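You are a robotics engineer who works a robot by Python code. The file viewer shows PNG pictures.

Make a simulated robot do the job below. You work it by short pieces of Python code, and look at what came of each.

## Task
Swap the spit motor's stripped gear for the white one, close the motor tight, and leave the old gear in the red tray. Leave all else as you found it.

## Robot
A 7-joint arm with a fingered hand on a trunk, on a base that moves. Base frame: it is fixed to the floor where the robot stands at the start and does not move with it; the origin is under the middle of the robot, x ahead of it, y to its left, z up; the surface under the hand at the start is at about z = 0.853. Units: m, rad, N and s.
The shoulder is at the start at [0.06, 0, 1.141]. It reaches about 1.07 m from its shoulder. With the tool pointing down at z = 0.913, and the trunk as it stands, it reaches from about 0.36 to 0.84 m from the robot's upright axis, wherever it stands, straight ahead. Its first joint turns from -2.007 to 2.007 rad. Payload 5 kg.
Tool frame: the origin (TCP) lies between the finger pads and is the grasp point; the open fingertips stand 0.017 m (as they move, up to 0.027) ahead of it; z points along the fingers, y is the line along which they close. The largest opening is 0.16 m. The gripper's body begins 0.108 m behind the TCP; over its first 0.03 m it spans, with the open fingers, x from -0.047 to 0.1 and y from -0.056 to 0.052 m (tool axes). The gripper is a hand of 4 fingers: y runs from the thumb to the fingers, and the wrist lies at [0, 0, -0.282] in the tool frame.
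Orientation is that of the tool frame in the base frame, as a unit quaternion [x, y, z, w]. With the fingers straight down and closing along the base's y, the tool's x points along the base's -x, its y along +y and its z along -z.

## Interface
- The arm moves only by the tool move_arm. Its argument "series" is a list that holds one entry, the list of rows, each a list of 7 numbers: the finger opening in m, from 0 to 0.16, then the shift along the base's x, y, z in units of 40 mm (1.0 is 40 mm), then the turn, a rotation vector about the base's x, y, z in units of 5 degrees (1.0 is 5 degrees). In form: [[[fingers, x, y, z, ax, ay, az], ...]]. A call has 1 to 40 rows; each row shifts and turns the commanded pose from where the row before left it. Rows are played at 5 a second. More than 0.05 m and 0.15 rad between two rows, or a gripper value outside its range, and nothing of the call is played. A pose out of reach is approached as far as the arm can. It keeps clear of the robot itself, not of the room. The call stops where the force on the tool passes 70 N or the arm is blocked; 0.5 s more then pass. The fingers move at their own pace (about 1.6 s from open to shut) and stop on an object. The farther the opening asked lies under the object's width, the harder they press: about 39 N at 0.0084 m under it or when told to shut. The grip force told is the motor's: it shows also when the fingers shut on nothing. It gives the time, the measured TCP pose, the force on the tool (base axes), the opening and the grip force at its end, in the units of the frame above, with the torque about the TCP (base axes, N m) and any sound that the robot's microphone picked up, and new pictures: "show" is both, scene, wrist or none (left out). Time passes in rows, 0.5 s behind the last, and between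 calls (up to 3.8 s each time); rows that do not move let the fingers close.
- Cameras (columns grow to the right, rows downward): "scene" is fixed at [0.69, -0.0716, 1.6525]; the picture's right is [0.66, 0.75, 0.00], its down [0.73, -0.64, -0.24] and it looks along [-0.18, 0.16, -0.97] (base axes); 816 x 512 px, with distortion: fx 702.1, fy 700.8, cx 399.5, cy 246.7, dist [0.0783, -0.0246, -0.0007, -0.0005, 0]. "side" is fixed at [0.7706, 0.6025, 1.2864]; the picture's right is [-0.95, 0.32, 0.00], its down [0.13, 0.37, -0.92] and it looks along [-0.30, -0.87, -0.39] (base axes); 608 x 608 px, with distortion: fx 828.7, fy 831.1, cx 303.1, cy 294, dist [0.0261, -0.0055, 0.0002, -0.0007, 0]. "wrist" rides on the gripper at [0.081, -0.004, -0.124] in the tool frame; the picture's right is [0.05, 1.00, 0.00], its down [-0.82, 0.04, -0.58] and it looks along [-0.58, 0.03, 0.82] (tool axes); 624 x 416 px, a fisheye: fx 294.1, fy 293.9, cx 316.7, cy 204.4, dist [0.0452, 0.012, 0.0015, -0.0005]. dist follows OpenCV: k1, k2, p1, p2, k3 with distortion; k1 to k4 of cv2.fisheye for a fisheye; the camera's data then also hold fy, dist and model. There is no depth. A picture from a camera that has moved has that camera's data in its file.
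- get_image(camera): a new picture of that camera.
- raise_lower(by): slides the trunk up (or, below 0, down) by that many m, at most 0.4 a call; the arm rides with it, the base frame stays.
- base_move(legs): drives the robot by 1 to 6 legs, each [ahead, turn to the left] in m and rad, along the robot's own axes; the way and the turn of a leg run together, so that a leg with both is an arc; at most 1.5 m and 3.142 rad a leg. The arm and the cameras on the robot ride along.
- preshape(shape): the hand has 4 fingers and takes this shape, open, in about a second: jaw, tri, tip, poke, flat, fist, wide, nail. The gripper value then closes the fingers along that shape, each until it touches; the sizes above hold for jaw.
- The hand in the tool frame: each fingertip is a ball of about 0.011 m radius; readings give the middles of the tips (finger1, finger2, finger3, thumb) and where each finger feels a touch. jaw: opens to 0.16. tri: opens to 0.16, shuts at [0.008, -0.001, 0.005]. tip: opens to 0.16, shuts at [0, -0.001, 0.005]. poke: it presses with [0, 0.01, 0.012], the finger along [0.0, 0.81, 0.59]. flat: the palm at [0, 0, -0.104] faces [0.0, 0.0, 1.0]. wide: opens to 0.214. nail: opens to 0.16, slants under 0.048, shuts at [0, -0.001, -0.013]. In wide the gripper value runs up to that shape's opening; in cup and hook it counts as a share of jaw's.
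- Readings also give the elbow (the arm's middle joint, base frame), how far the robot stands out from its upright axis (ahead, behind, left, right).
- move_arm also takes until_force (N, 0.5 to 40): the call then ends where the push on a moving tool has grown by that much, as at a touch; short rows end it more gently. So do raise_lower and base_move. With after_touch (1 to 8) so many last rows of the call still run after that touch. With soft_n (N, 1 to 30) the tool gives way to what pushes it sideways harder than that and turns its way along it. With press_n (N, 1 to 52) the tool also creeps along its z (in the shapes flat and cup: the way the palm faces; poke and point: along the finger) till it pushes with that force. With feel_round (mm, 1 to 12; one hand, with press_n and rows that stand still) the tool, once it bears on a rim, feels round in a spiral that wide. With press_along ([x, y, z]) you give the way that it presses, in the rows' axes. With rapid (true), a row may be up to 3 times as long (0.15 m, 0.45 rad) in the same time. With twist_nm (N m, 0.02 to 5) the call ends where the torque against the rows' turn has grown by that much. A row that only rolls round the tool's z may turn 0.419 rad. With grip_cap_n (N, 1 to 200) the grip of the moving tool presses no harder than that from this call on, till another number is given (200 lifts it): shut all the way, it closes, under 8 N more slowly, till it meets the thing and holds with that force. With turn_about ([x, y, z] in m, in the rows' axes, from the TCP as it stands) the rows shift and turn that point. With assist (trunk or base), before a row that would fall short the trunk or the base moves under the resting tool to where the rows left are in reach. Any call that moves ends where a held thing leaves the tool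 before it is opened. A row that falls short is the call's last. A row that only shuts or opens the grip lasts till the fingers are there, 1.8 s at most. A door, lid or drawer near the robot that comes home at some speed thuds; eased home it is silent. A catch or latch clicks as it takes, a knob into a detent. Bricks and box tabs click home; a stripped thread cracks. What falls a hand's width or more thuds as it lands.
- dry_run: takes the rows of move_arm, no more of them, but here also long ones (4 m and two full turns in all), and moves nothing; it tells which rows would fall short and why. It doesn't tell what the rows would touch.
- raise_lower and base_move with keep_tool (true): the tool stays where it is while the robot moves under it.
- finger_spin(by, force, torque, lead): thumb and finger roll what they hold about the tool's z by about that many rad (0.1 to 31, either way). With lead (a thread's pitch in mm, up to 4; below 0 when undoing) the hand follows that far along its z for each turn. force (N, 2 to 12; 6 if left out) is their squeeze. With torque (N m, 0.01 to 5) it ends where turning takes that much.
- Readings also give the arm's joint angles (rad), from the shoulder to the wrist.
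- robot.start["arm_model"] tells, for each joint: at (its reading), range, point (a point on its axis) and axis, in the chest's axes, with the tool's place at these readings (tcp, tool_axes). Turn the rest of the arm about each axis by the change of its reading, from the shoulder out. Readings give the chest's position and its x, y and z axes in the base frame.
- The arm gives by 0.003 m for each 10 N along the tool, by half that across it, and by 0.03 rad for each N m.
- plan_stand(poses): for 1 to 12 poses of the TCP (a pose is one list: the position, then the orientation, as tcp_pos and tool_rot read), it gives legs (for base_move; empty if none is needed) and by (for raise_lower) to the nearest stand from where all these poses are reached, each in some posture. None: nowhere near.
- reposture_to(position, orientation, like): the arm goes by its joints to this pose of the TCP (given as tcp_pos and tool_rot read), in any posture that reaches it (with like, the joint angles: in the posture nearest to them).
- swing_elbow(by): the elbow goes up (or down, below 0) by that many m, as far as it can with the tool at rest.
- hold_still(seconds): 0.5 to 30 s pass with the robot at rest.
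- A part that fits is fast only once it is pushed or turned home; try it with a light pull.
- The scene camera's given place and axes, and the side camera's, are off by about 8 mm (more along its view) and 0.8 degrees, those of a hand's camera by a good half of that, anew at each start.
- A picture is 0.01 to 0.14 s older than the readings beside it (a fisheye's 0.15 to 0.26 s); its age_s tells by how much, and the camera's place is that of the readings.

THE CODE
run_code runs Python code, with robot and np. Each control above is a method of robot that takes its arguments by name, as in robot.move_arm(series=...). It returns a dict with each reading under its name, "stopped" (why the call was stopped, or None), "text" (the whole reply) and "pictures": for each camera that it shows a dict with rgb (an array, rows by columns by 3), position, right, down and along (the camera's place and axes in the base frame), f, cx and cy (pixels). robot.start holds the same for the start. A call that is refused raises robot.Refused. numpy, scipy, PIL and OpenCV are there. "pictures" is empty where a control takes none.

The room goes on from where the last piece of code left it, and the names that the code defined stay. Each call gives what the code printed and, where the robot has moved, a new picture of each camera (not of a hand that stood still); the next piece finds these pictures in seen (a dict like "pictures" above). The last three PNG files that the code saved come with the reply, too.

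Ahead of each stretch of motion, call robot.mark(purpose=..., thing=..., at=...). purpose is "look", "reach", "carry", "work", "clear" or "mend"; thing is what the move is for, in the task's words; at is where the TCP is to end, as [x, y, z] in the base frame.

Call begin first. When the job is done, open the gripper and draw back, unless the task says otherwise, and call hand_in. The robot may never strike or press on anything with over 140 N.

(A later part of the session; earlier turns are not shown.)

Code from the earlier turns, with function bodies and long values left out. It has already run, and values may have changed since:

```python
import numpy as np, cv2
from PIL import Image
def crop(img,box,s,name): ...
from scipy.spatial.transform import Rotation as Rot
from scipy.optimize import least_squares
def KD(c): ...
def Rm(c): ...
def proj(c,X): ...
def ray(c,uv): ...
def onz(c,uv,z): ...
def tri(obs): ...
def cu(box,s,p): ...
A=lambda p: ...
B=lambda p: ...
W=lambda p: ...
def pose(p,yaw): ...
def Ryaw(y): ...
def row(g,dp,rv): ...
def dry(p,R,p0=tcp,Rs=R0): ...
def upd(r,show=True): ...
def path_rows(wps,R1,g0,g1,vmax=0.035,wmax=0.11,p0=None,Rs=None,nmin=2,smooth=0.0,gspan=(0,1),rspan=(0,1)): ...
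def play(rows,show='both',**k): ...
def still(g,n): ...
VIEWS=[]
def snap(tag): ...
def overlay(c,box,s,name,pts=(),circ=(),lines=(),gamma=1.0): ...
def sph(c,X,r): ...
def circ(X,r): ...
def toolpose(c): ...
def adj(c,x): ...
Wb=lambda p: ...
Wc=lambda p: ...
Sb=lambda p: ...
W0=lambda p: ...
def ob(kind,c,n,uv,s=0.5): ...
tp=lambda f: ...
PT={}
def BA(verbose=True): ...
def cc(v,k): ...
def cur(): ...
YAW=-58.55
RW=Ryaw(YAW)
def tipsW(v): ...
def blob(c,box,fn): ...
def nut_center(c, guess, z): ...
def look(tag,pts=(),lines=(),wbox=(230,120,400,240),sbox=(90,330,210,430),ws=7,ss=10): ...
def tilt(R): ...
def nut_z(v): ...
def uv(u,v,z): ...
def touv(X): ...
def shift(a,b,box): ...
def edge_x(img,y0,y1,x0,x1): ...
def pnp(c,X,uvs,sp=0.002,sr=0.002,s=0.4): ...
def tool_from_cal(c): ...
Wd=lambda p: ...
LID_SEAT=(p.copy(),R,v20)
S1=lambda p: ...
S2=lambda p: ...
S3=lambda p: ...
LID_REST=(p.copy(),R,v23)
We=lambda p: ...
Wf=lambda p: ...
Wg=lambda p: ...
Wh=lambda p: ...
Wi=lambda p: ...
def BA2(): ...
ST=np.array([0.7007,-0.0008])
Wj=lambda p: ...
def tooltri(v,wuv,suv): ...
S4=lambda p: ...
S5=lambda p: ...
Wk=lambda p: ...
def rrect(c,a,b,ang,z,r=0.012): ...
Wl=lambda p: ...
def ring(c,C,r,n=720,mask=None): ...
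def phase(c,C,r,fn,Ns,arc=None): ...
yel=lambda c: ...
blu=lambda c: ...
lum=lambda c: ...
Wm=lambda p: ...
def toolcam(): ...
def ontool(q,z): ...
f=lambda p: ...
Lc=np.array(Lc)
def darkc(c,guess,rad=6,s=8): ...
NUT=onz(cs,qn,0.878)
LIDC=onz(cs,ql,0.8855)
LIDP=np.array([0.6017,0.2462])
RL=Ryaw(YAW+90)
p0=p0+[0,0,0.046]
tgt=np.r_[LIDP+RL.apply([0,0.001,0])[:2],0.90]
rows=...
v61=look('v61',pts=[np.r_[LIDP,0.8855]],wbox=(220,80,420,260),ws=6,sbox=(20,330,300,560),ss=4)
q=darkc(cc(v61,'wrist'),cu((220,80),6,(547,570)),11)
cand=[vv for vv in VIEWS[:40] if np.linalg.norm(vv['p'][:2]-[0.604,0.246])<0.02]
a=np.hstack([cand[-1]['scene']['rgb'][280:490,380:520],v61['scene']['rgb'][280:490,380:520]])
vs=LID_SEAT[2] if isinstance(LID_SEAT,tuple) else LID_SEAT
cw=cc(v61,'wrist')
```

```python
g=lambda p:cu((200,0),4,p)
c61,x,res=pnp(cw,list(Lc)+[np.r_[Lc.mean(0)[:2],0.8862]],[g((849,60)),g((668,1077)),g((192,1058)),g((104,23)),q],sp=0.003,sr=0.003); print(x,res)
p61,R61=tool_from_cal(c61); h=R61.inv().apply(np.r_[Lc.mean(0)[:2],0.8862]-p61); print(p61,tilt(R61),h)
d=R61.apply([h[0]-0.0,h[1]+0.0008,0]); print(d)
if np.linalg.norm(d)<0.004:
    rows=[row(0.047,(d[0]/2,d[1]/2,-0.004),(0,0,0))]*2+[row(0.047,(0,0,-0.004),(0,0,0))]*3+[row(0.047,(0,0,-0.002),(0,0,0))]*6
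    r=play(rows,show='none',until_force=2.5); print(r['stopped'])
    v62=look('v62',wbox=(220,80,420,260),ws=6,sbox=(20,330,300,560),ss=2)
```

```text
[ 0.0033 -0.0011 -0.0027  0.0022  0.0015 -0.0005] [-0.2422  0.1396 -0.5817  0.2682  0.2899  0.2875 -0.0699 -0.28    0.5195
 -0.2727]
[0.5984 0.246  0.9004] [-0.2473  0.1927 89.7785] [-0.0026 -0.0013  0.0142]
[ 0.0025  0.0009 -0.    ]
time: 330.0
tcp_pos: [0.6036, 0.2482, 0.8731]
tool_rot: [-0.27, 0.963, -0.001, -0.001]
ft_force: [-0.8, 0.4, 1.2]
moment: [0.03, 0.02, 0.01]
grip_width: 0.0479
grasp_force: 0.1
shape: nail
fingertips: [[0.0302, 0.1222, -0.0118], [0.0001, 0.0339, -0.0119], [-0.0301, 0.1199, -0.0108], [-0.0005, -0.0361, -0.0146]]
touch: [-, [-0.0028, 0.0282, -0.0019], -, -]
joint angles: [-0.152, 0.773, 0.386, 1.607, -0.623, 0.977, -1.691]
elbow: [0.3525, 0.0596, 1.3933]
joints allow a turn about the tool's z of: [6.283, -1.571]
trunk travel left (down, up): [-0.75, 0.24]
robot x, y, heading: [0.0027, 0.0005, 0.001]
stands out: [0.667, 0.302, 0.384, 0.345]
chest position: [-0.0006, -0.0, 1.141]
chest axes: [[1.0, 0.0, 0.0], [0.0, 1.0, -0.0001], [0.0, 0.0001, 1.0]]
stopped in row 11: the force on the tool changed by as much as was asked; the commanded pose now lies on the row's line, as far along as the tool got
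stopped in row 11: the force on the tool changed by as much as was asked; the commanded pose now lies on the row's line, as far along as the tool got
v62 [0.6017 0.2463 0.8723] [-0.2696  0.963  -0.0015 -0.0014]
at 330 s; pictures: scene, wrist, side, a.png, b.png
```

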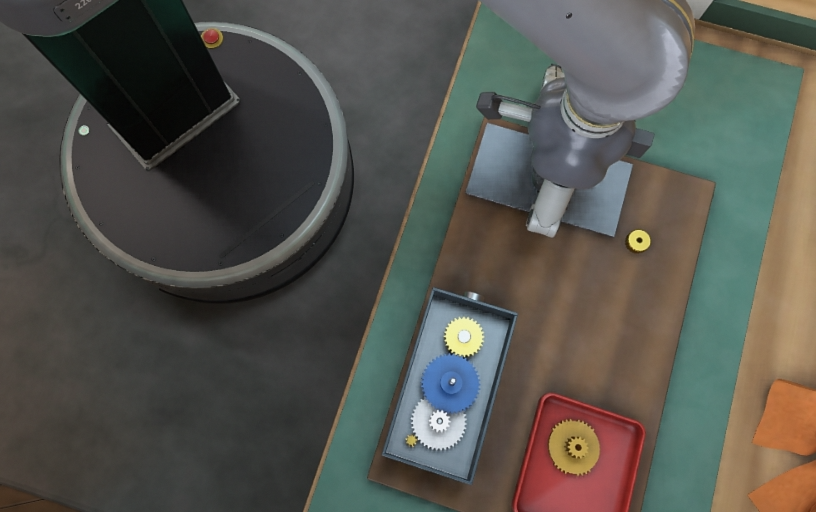

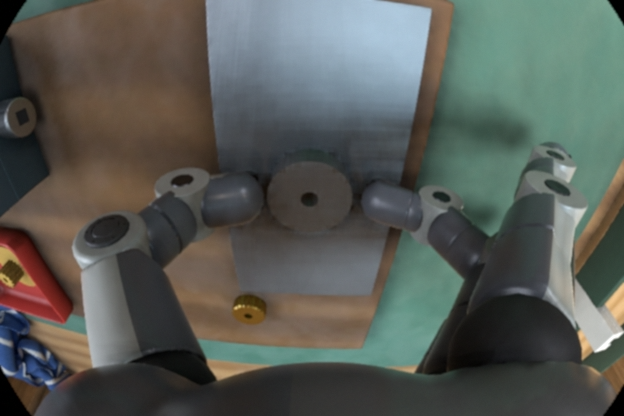

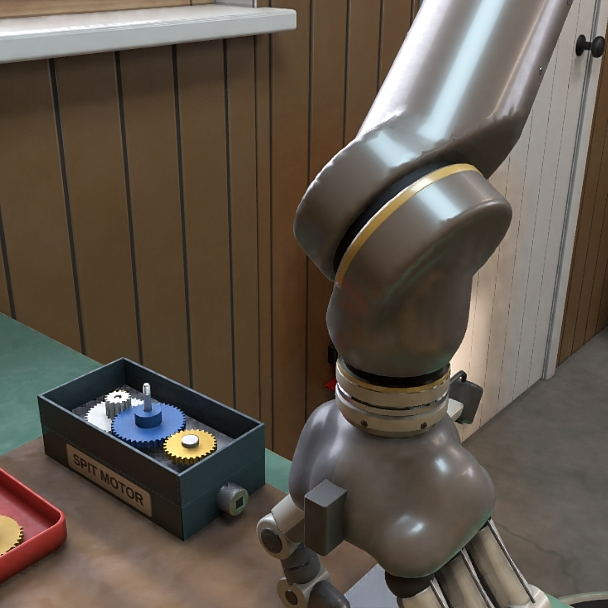

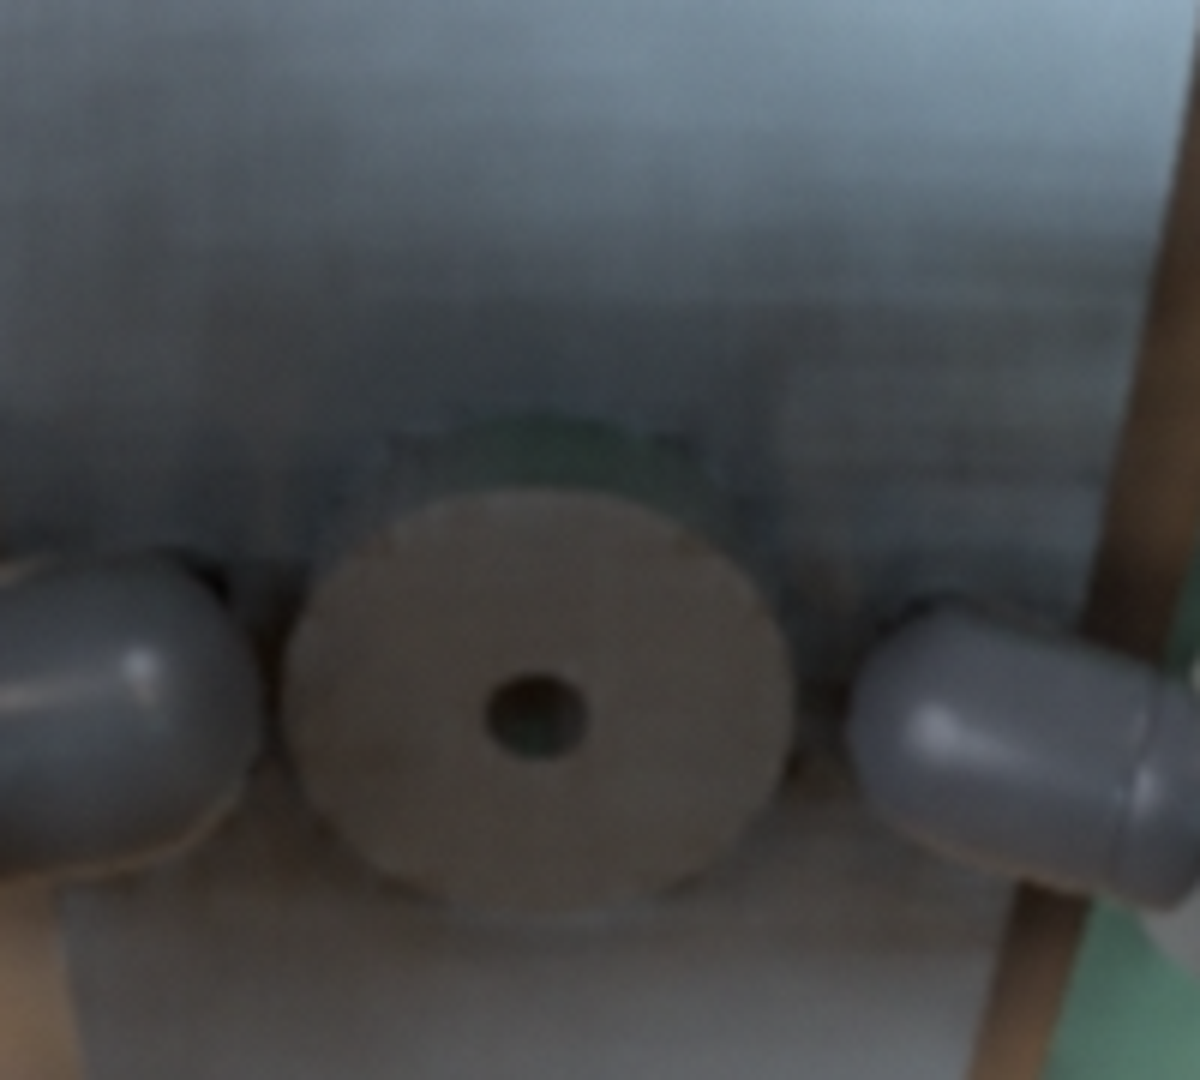

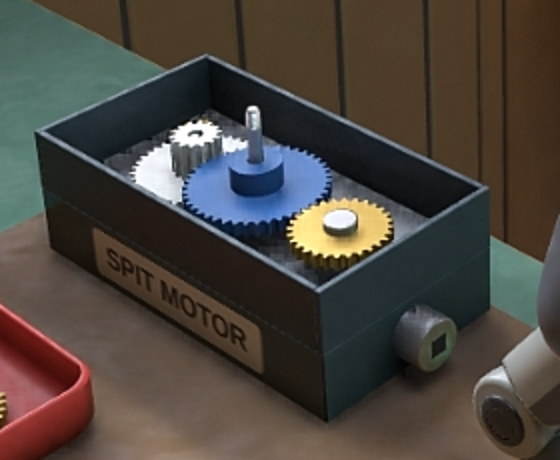

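```python
r=play(still(0.0,4),show='none',grip_cap_n=10,press_n=3)
v63=look('v63',wbox=(220,80,420,260),ws=6,sbox=(20,330,300,560),ss=2)
```

```text
time: 332.4
tcp_pos: [0.6039, 0.247, 0.8728]
tool_rot: [-0.27, 0.963, -0.001, -0.001]
ft_force: [-0.1, 0.3, 2.7]
mean force: [0.68, 0.47, 3.15]
moment: [0.01, -0.04, -0.01]
grip_width: 0.0356
grasp_force: 10.3
shape: nail
fingertips: [[0.03, 0.0959, 0.0033], [0.0002, 0.0272, -0.012], [-0.0309, 0.1061, -0.0004], [-0.0003, -0.0314, -0.0142]]
touch: [-, [0.0009, 0.0202, -0.0112], -, [0.0014, -0.0207, -0.0141]]
joint angles: [-0.154, 0.777, 0.384, 1.606, -0.623, 0.976, -1.689]
elbow: [0.3508, 0.0599, 1.393]
joints allow a turn about the tool's z of: [6.283, -1.571]
trunk travel left (down, up): [-0.75, 0.24]
robot x, y, heading: [0.0027, 0.0005, 0.001]
stands out: [0.666, 0.302, 0.372, 0.345]
chest position: [-0.0007, -0.0, 1.141]
chest axes: [[1.0, 0.0, 0.0001], [0.0, 1.0, -0.0001], [-0.0001, 0.0001, 1.0]]
v63 [0.6031 0.248  0.8711] [-0.2699  0.9629 -0.0014 -0.0012]
at 332 s; pictures: scene, wrist, side, a.png, b.png
```

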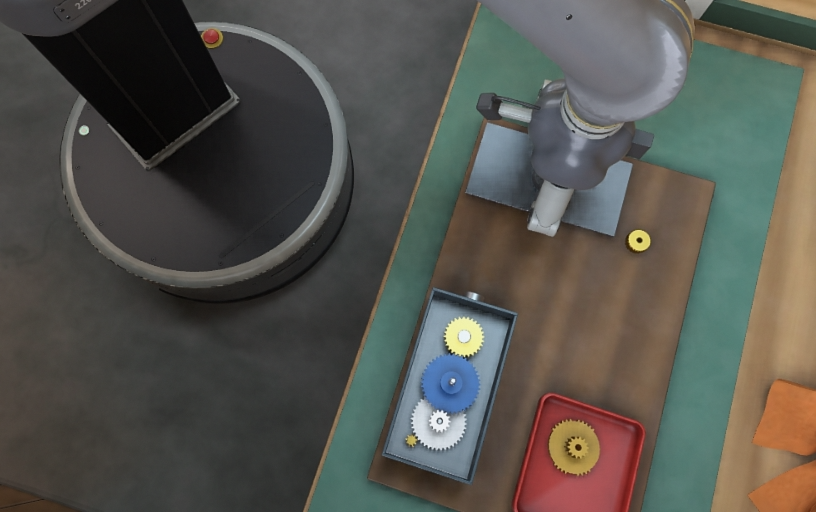

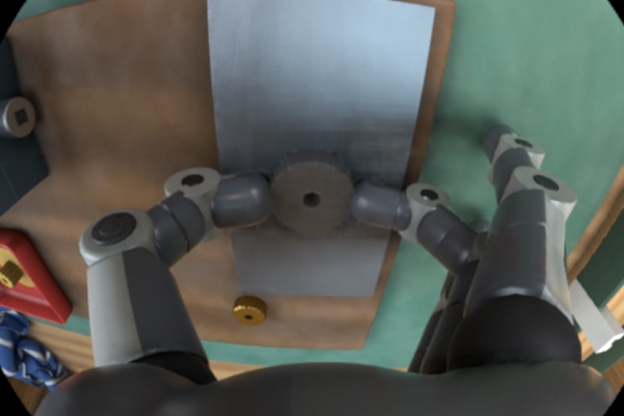

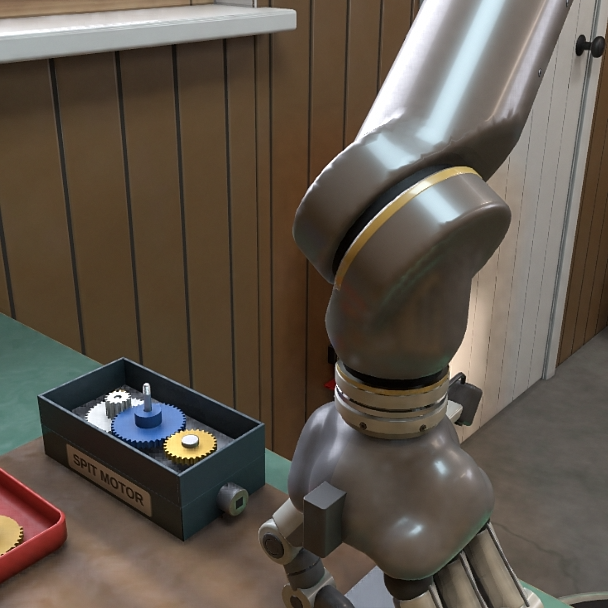

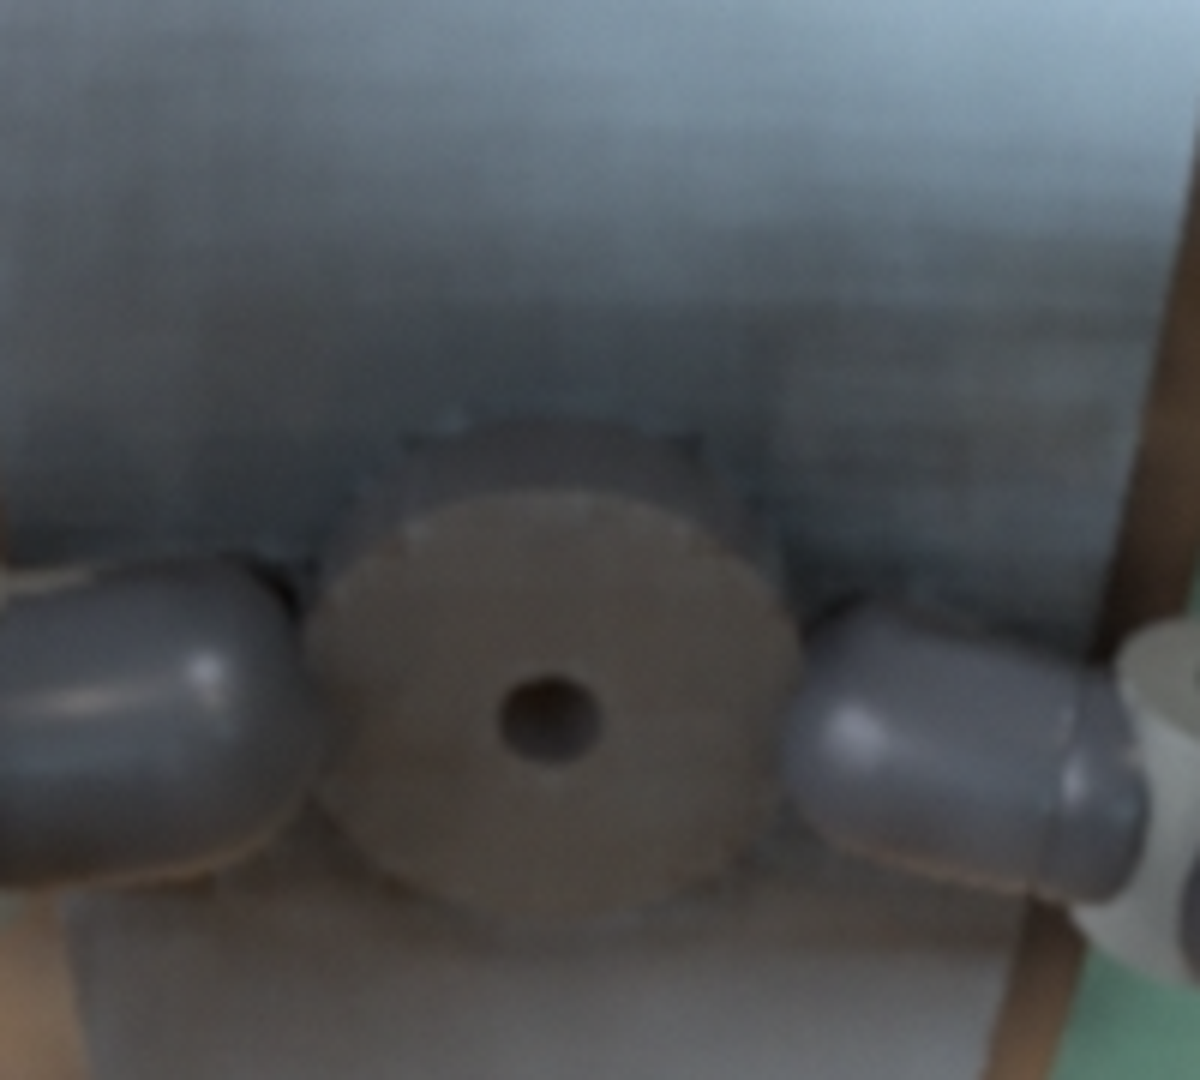

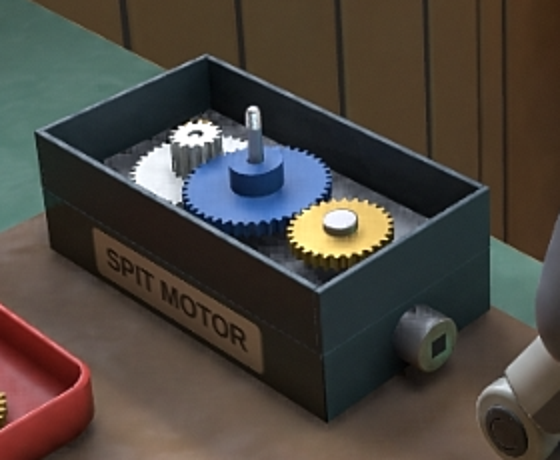

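```python
HL=ontool(cu((220,80),6,(551,720)),-0.0135); print(HL)
p0=np.array([0.6035,0.2473,0.872])
tgt=np.r_[ST,0.963]-RW.apply([HL[0],HL[1],0]); print(tgt)
rows=[row(0,(0,0,0.004),(0,0,0))]+path_rows([[p0[0],p0[1],0.975],[tgt[0]-0.003,tgt[1]+0.008,0.978],tgt],RW,0.0,0.0,vmax=0.02,wmax=0.10,p0=p0+[0,0,0.004],smooth=0.04,rspan=(0.15,0.9))
print(len(rows))
robot.mark(purpose='carry',thing="the spit motor's lid",at=list(map(float,tgt)))
r=play(rows+still(0.0,1),show='none')
v64=look('v64',pts=[PT['stud']],wbox=(220,80,420,260),ws=6,sbox=(20,320,300,550),ss=5)
overlay(cc(v64,'wrist'),(150,0,500,330),4,'c.png',[PT[k] for k in ('stud','h_ul','h_ur','h_lr','h_ll')])
```

```text
[-0.0008 -0.0008 -0.0135]
[0.701  0.0003 0.963 ]
29
time: 338.5
tcp_pos: [0.7021, -0.0012, 0.9612]
tool_rot: [0.487, 0.873, -0.002, 0.0]
ft_force: [-0.2, -0.2, -1.4]
moment: [0.0, -0.03, -0.03]
grip_width: 0.0346
grasp_force: 10.1
shape: nail
fingertips: [[0.0292, 0.0952, 0.005], [0.0002, 0.0272, -0.012], [-0.0309, 0.1061, -0.0004], [-0.0003, -0.0314, -0.0142]]
touch: [-, [0.0012, 0.0184, -0.0111], -, [0.0013, -0.0204, -0.0135]]
joint angles: [0.031, 0.712, 0.052, 1.389, -0.382, 1.227, -0.862]
elbow: [0.3436, -0.0082, 1.4083]
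joints allow a turn about the tool's z of: [5.411, -2.443]
trunk travel left (down, up): [-0.75, 0.24]
robot x, y, heading: [0.0027, 0.0005, 0.001]
stands out: [0.826, 0.302, 0.345, 0.345]
chest position: [-0.0003, -0.0001, 1.141]
chest axes: [[1.0, 0.0, -0.0002], [0.0, 1.0, 0.0], [0.0002, 0.0, 1.0]]
v64 [0.7011 0.001  0.9611] [ 0.4865  0.8737 -0.0027  0.0001]
at 339 s; pictures: scene, wrist, side, a.png, b.png, c.png
```

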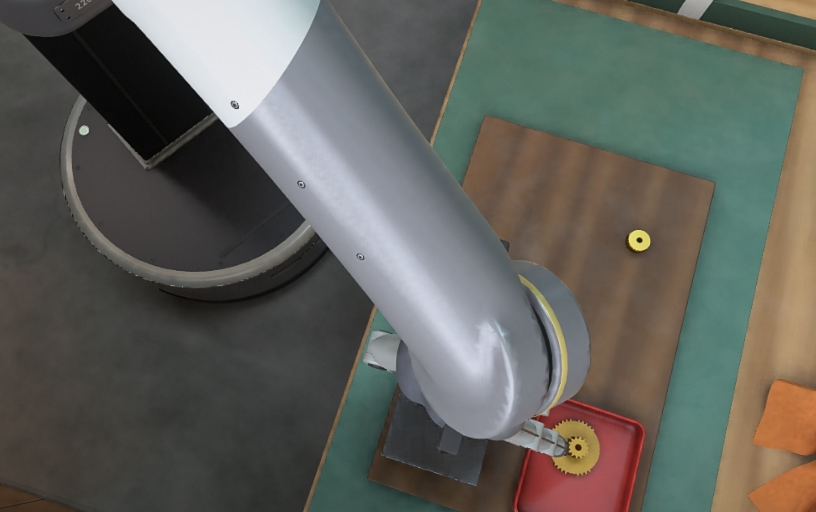

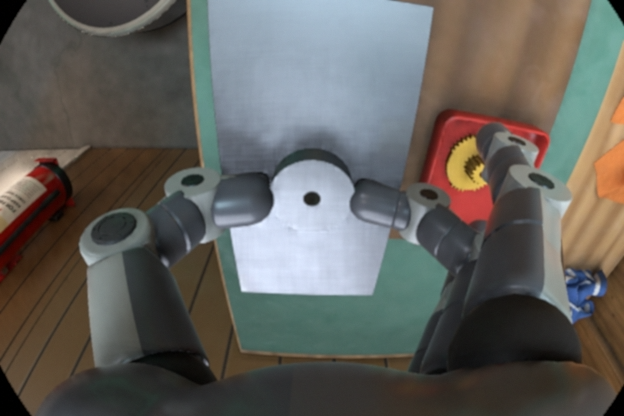

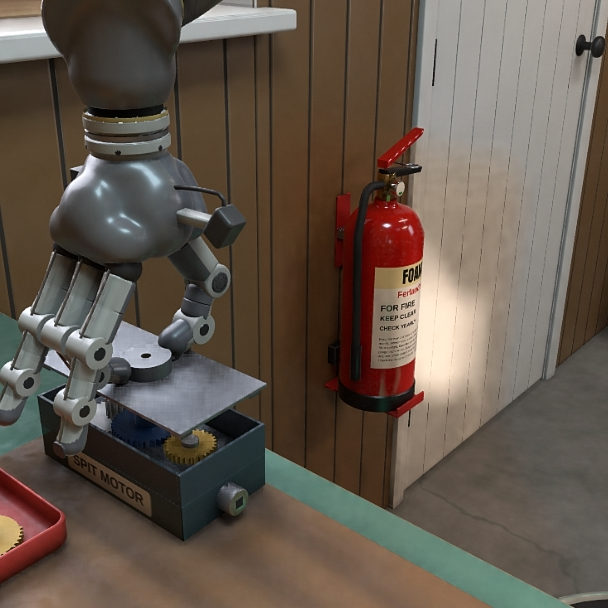

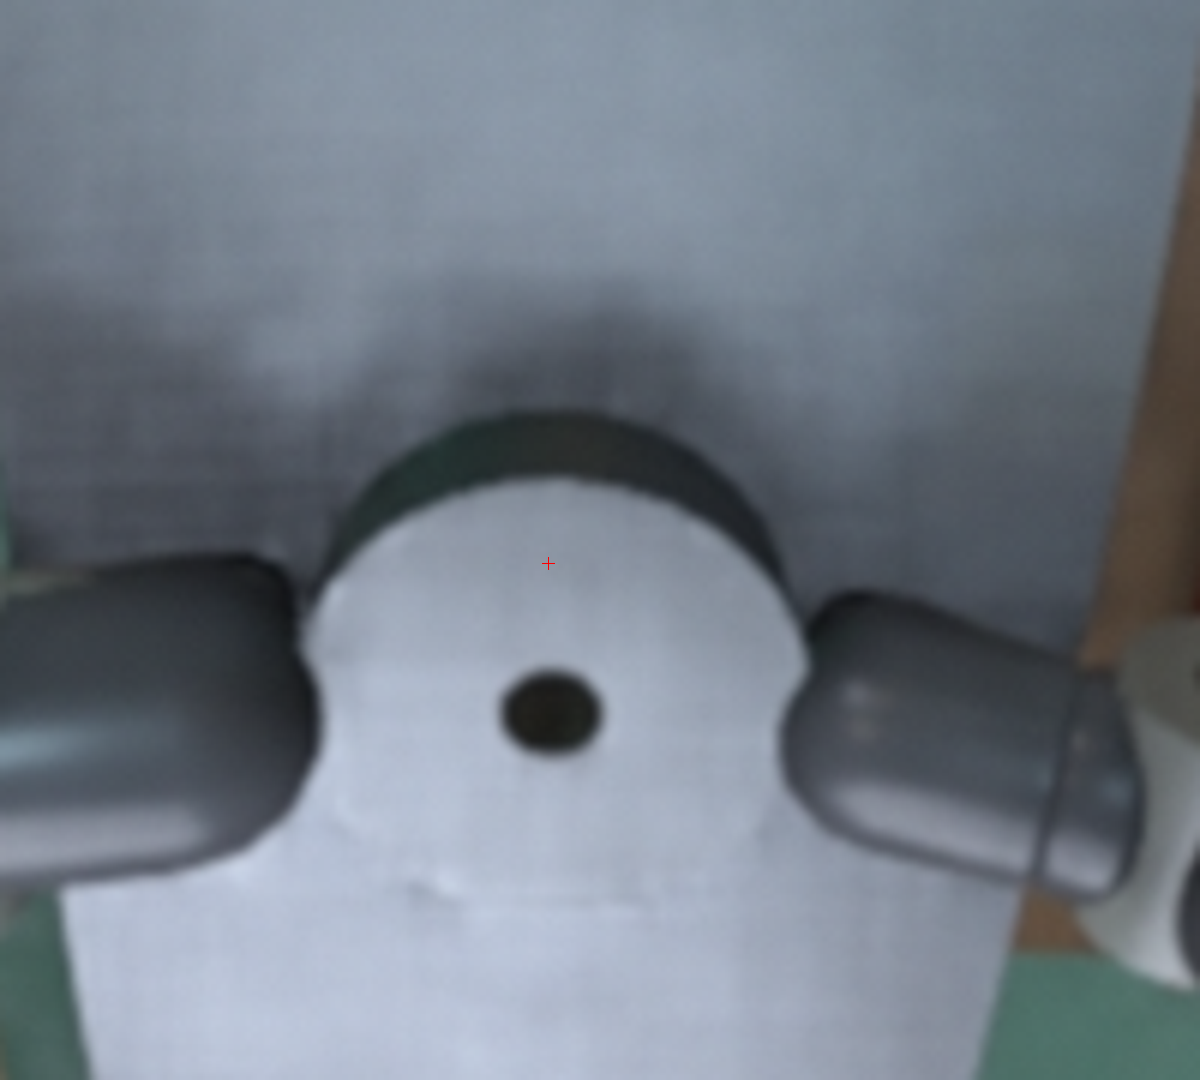

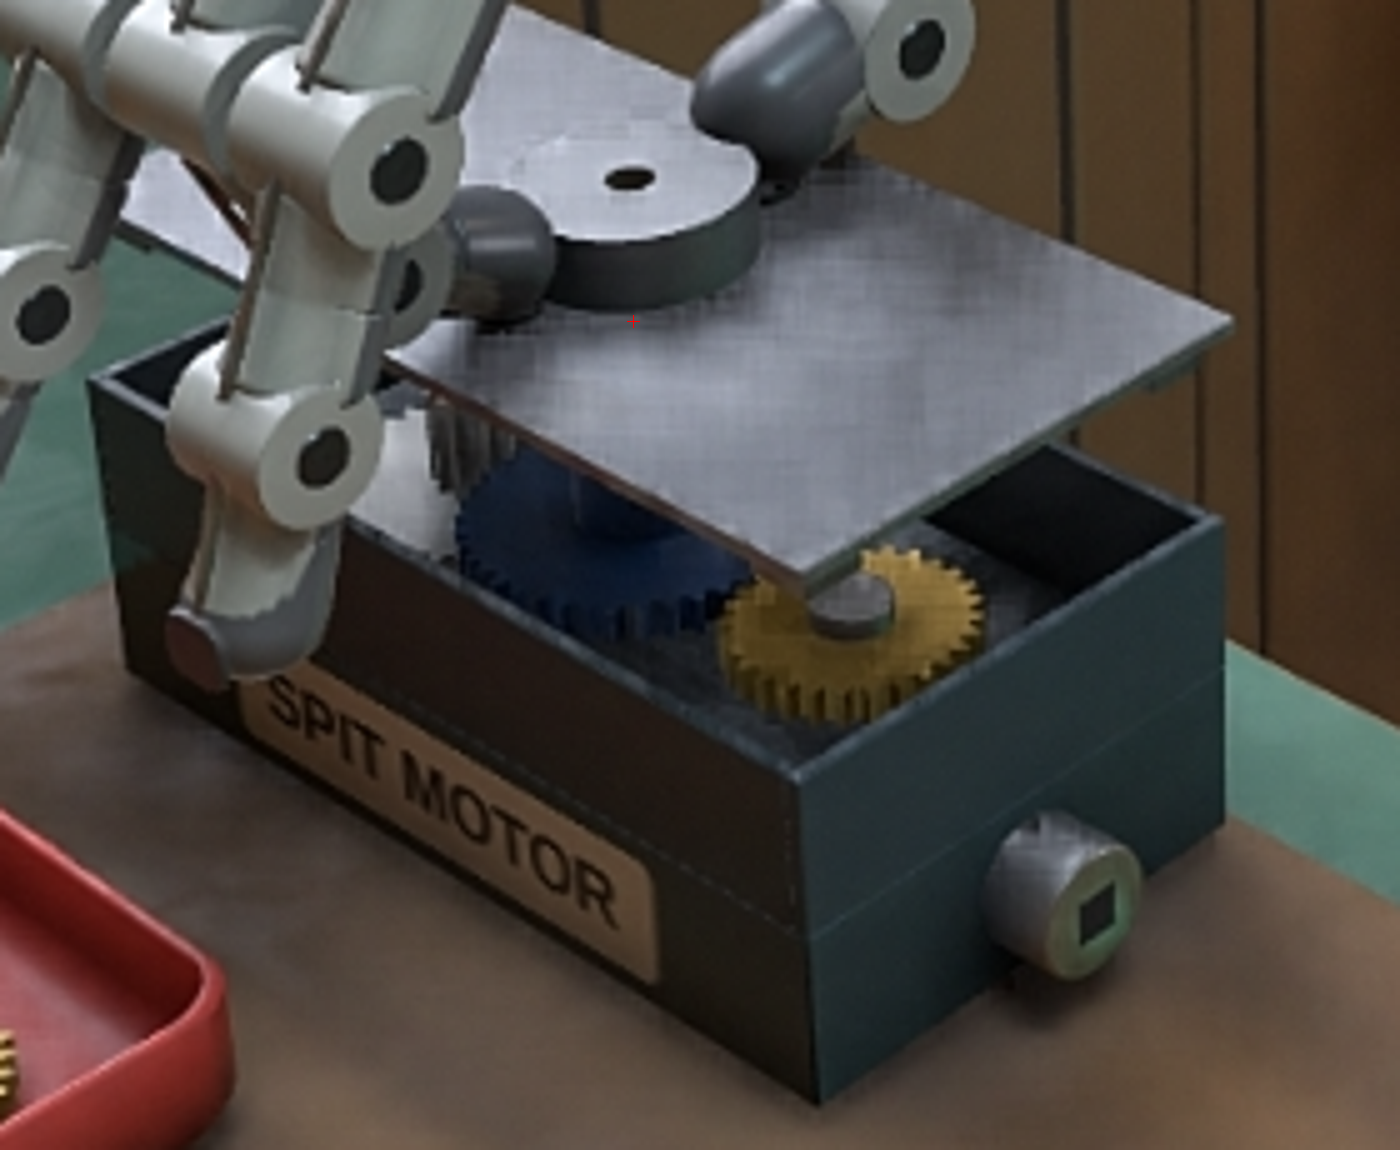

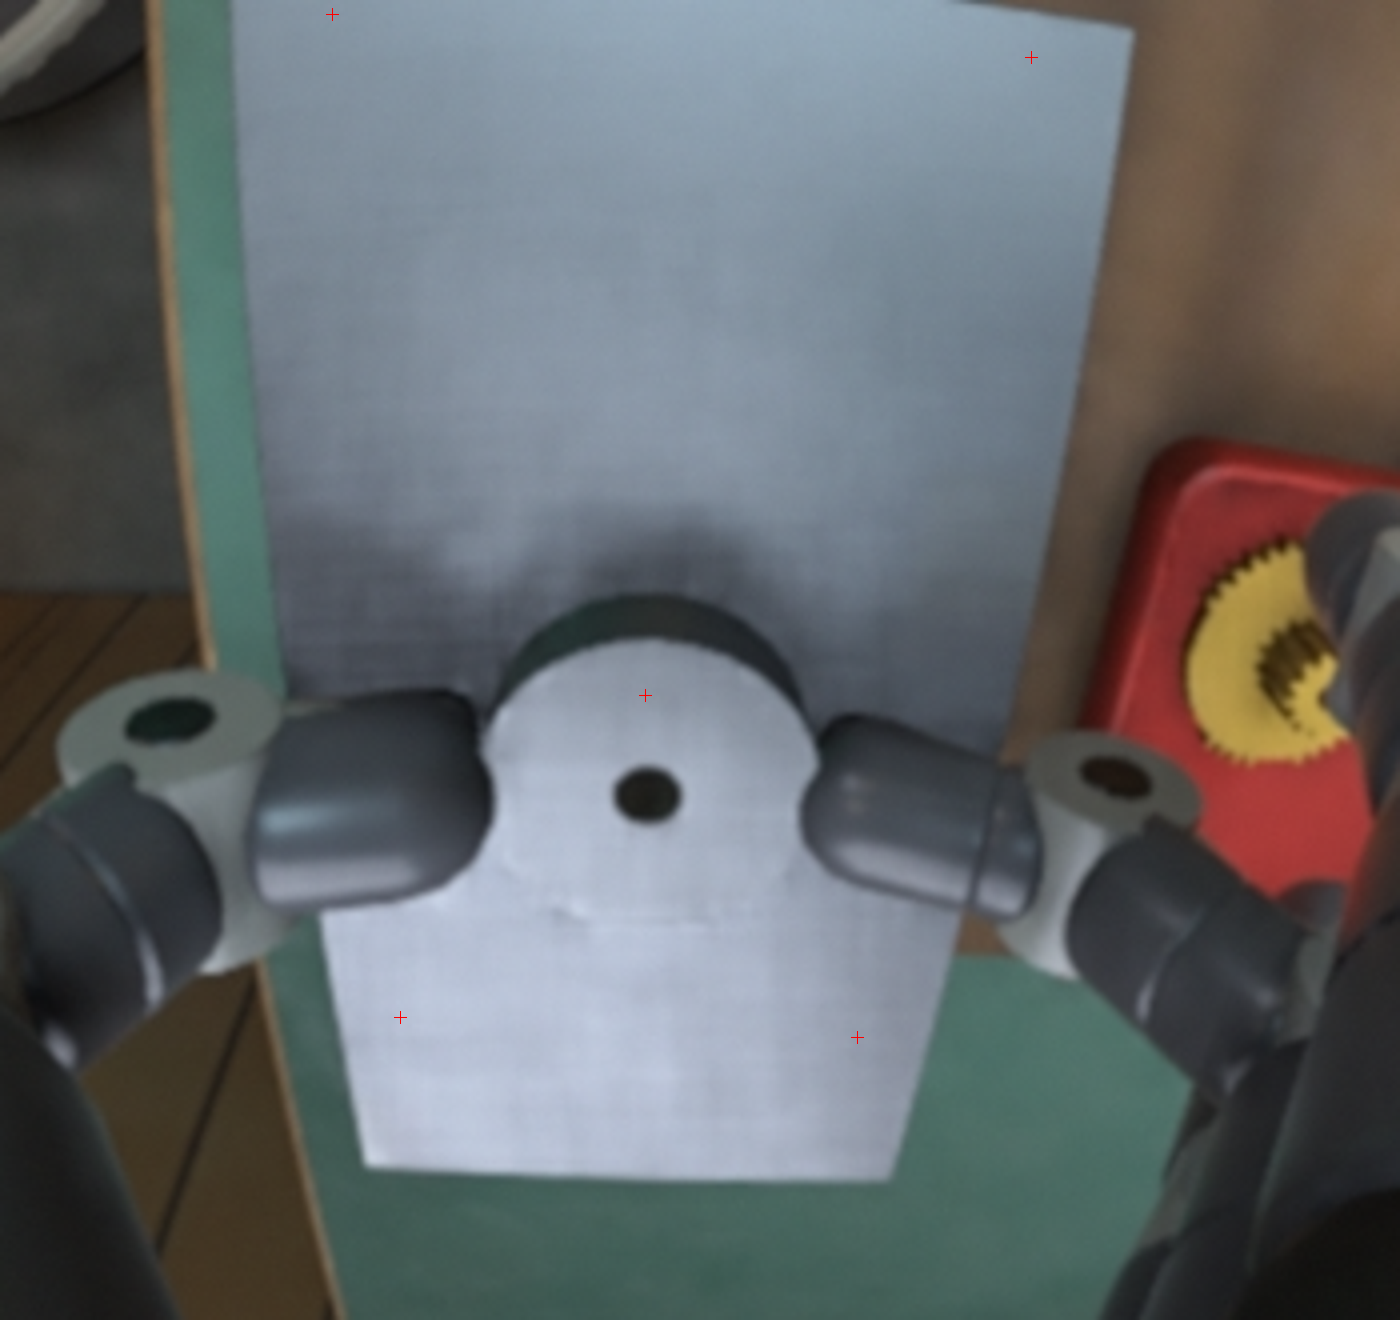

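```python
vs=VIEWS[22]
overlay(cc(v64,'scene'),(370,425,500,500),10,'a.png',[PT['h_ll'],PT['h_lr']],gamma=0.7)
overlay(cc(vs,'scene'),(370,425,500,500),10,'b.png',[PT['h_ll'],PT['h_lr']],gamma=0.7)
overlay(cc(vs,'side'),(20,320,300,550),5,'c.png',[PT['h_ul'],PT['h_ur'],PT['stud']])
```

```text
at 339 s; pictures: a.png, b.png, c.png
```

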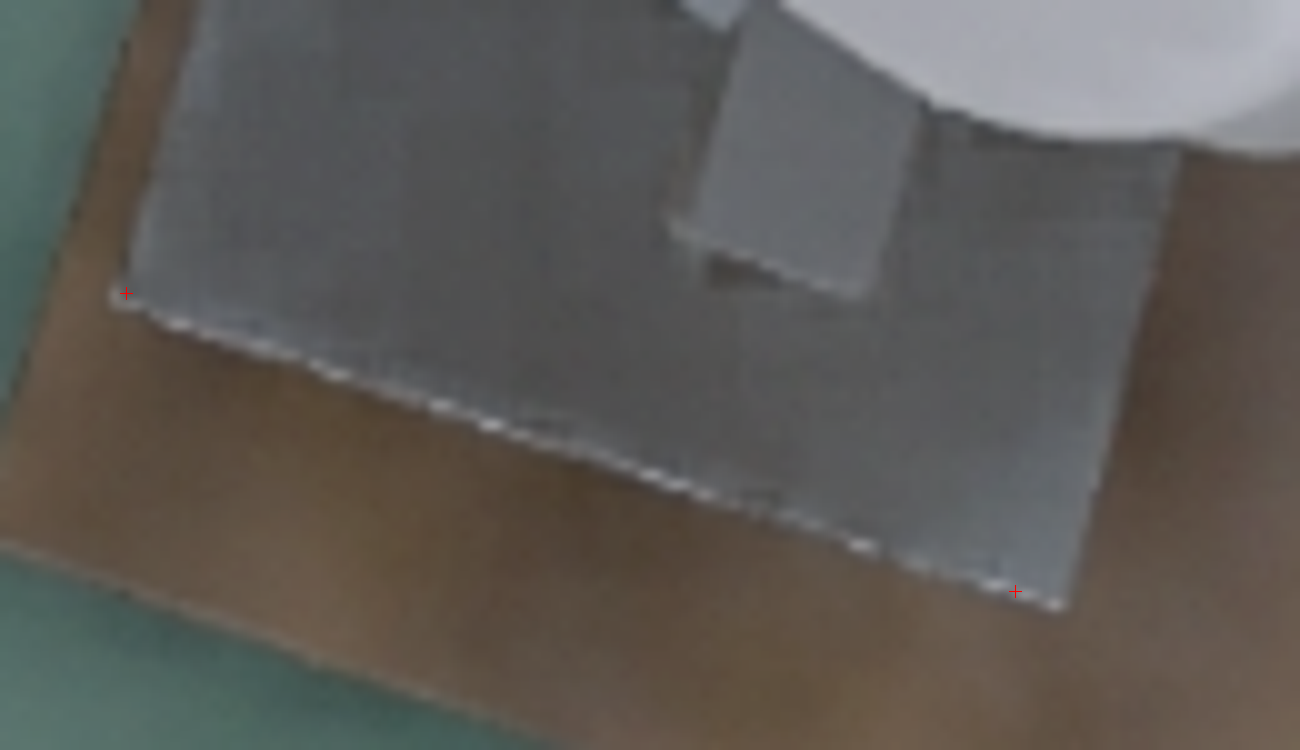

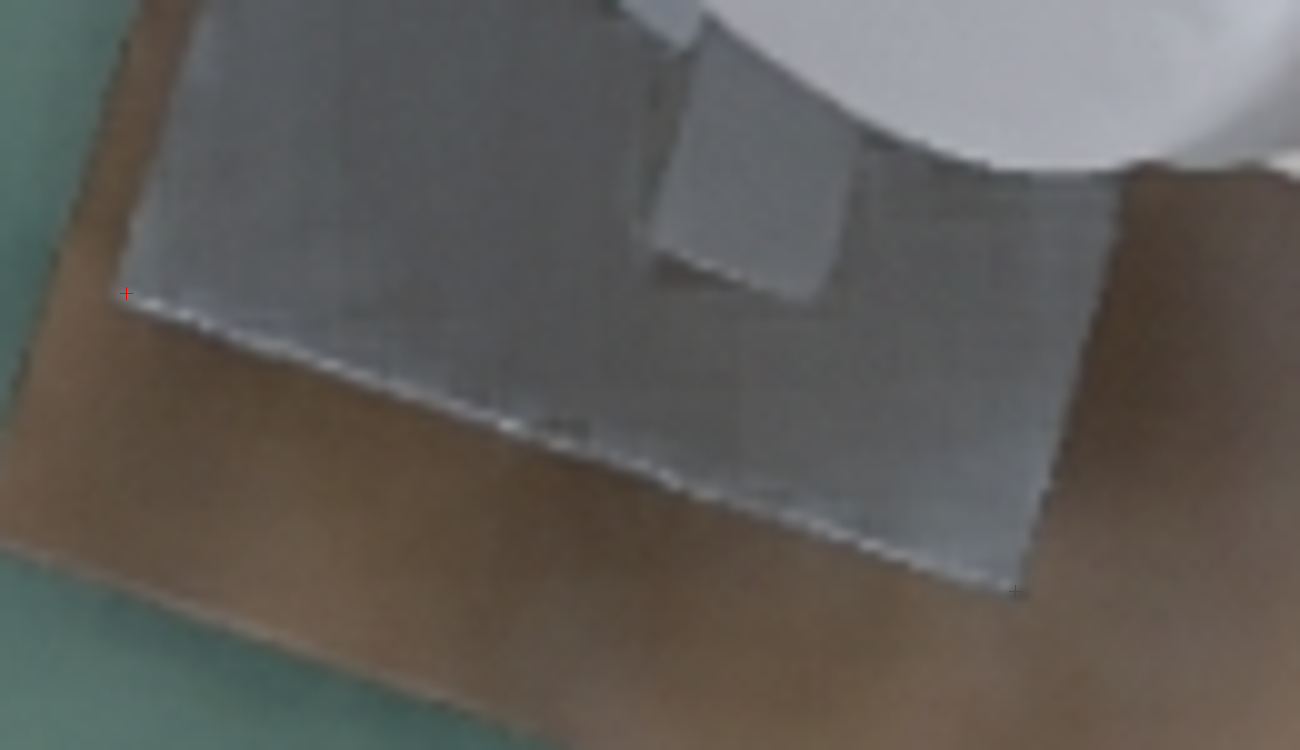

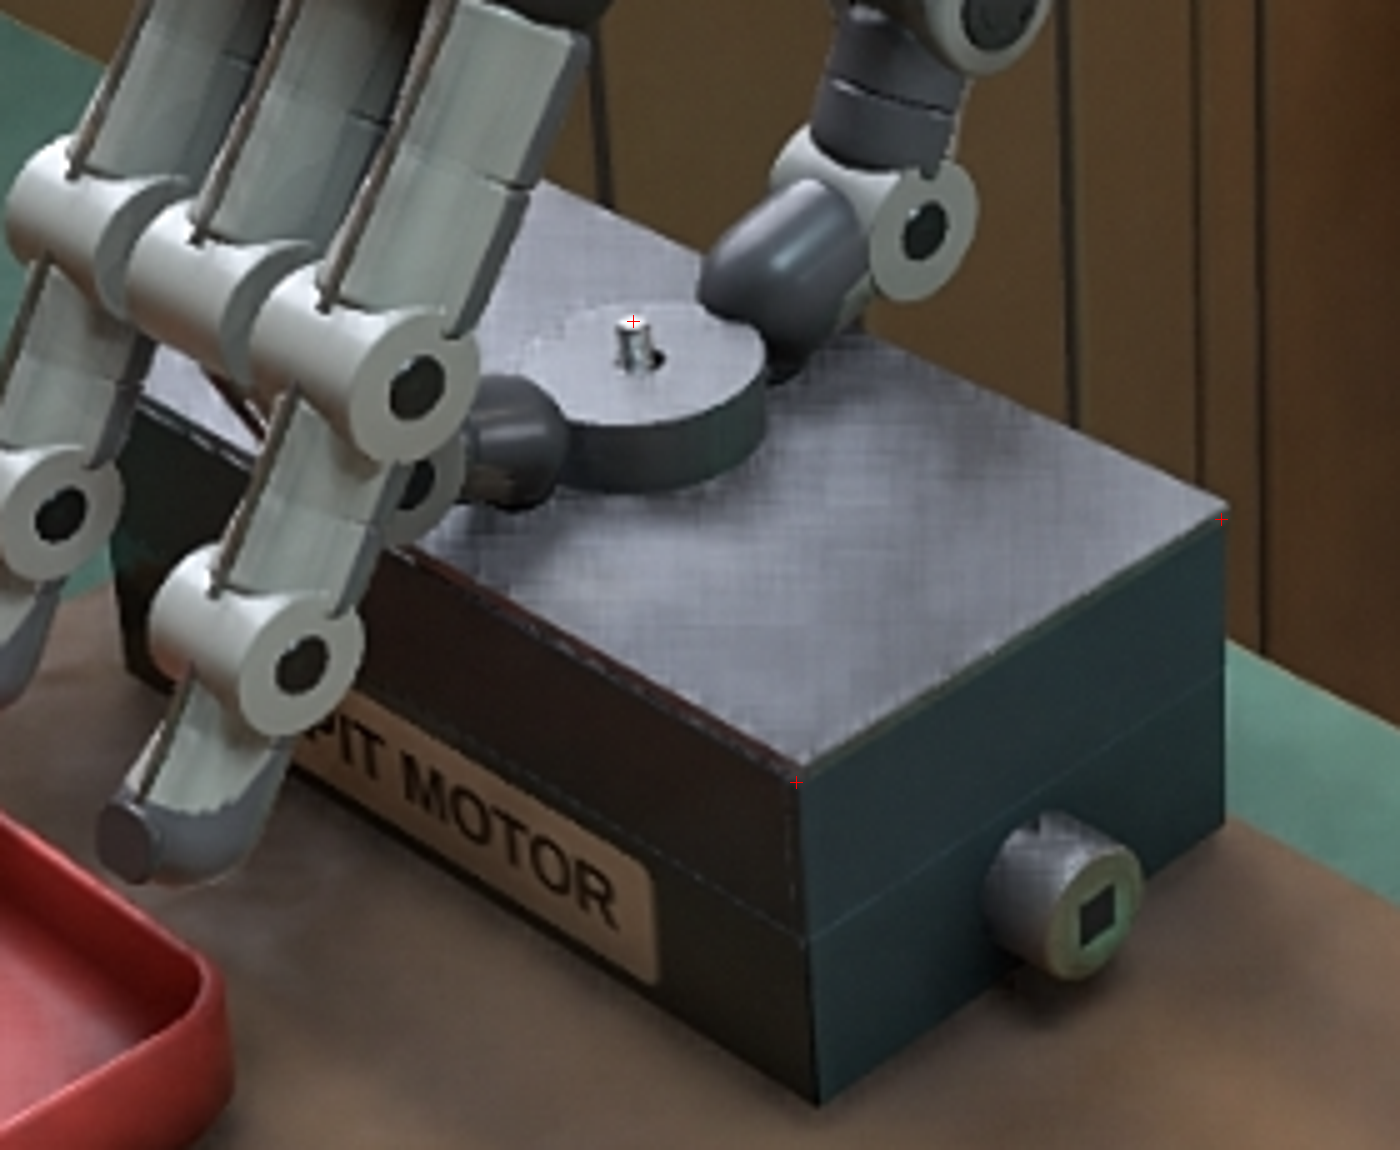

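```python
sc=lambda p:cu((370,425),10,p); sd=lambda p:cu((20,320),5,p)
LM={'ul':(-0.046,0.088,0),'ur':(0.046,0.088,0),'lr':(0.046,-0.088,0),'ll':(-0.046,-0.088,0),'hole':(0,0,0.013)}
def fitlid(v,obs,z0,tiltsd=0.01):
    def mdl(x): 
        R=Rot.from_rotvec([0,0,np.radians(31.5)+x[5]])*Rot.from_rotvec([x[3],x[4],0]); return {k:x[:3]+R.apply(p) for k,p in LM.items()}
    def fn(x):
        M=mdl(x); return np.r_[np.concatenate([(proj(cc(v,c),M[k])[0]-q)/0.3 for c,k,q in obs]),x[3:5]/tiltsd]
    r=least_squares(fn,np.r_[ST,z0,0,0,0],x_scale=1e-3); return r.x[:3],np.degrees(r.x[3:]),np.round(r.fun[:-2]*0.3,2)
A=fitlid(v64,[('scene','ll',sc((119,301))),('scene','lr',sc((1069,613))),('side','ul',sd((1235,318))),('side','ur',sd((800,573))),('side','hole',sd((630,178)))],0.963); print(A)
B=fitlid(vs,[('scene','ll',sc((116,297))),('scene','lr',sc((1019,597))),('side','ul',sd((1228,503))),('side','ur',sd((801,765))),('side','hole',sd((640,359)))],0.928); print(B)
print(A[0]-B[0],A[1]-B[1])
Hc=np.mean([PT[k] for k in ('h_ul','h_ur','h_lr','h_ll')],0); print(Hc)
```

```text
(array([0.6996, 0.0003, 0.9623]), array([-0.631 ,  0.34  ,  0.6991]), array([-0.17,  0.05, -0.03, -0.51, -0.43,  0.07,  0.12, -0.12, -0.15,
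        0.02]))
(array([ 0.7002, -0.0011,  0.9284]), array([-0.4409, -0.2173,  0.3186]), array([-0.14, -0.05, -0.02, -0.21, -0.07,  0.  ,  0.1 , -0.03, -0.31,
        0.03]))
[-0.0007  0.0014  0.034 ] [-0.1902  0.5573  0.3805]
[ 0.7009 -0.0008  0.9249]
at 339 s; pictures: none, as the robot has not moved
```

```python
robot.mark(purpose='carry',thing="the spit motor's lid",at=[0.7022,-0.0015,0.9275])
rows=[row(0,(0.00045,-0.0006,-0.003),(0,0,np.radians(-0.21)))]*2+[row(0,(0,0,-0.002),(0,0,0))]*11+[row(0,(0,0,-0.0012),(0,0,0))]*7
print(sum(r_[3] for r_ in rows)*0.04)
r=play(rows,show='none',until_force=3.5)
print(r['stopped'])
v65=look('v65',pts=[PT['stud']],wbox=(220,80,420,260),ws=6,sbox=(20,320,300,550),ss=5)
overlay(cc(v65,'scene'),(370,425,500,500),10,'c.png',[PT['h_ll'],PT['h_lr']],gamma=0.7)
```

```text
-0.0364
time: 342.8
tcp_pos: [0.7035, -0.0, 0.9297]
tool_rot: [0.491, 0.871, -0.002, 0.0]
ft_force: [0.0, 0.3, -0.5]
moment: [0.05, 0.0, -0.02]
grip_width: 0.0346
grasp_force: 10.1
shape: nail
fingertips: [[0.0292, 0.0952, 0.005], [0.0002, 0.0272, -0.012], [-0.0309, 0.1061, -0.0004], [-0.0003, -0.0314, -0.0142]]
touch: [-, [0.001, 0.019, -0.0126], -, [0.0012, -0.0216, -0.0143]]
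joint angles: [0.035, 0.754, 0.052, 1.405, -0.363, 1.157, -0.831]
elbow: [0.3544, -0.0081, 1.3972]
joints allow a turn about the tool's z of: [5.411, -2.443]
trunk travel left (down, up): [-0.75, 0.24]
robot x, y, heading: [0.0027, 0.0005, 0.001]
stands out: [0.827, 0.302, 0.345, 0.345]
chest position: [-0.0004, -0.0001, 1.141]
chest axes: [[1.0, 0.0001, -0.0002], [-0.0001, 1.0, 0.0], [0.0002, 0.0, 1.0]]
stopped in row 19: the force on the tool changed by as much as was asked; the commanded pose now lies on the row's line, as far along as the tool got
stopped in row 19: the force on the tool changed by as much as was asked; the commanded pose now lies on the row's line, as far along as the tool got
v65 [ 0.7016 -0.0003  0.9288] [ 0.4906  0.8714 -0.0029 -0.    ]
at 343 s; pictures: scene, wrist, side, a.png, b.png, c.png
```

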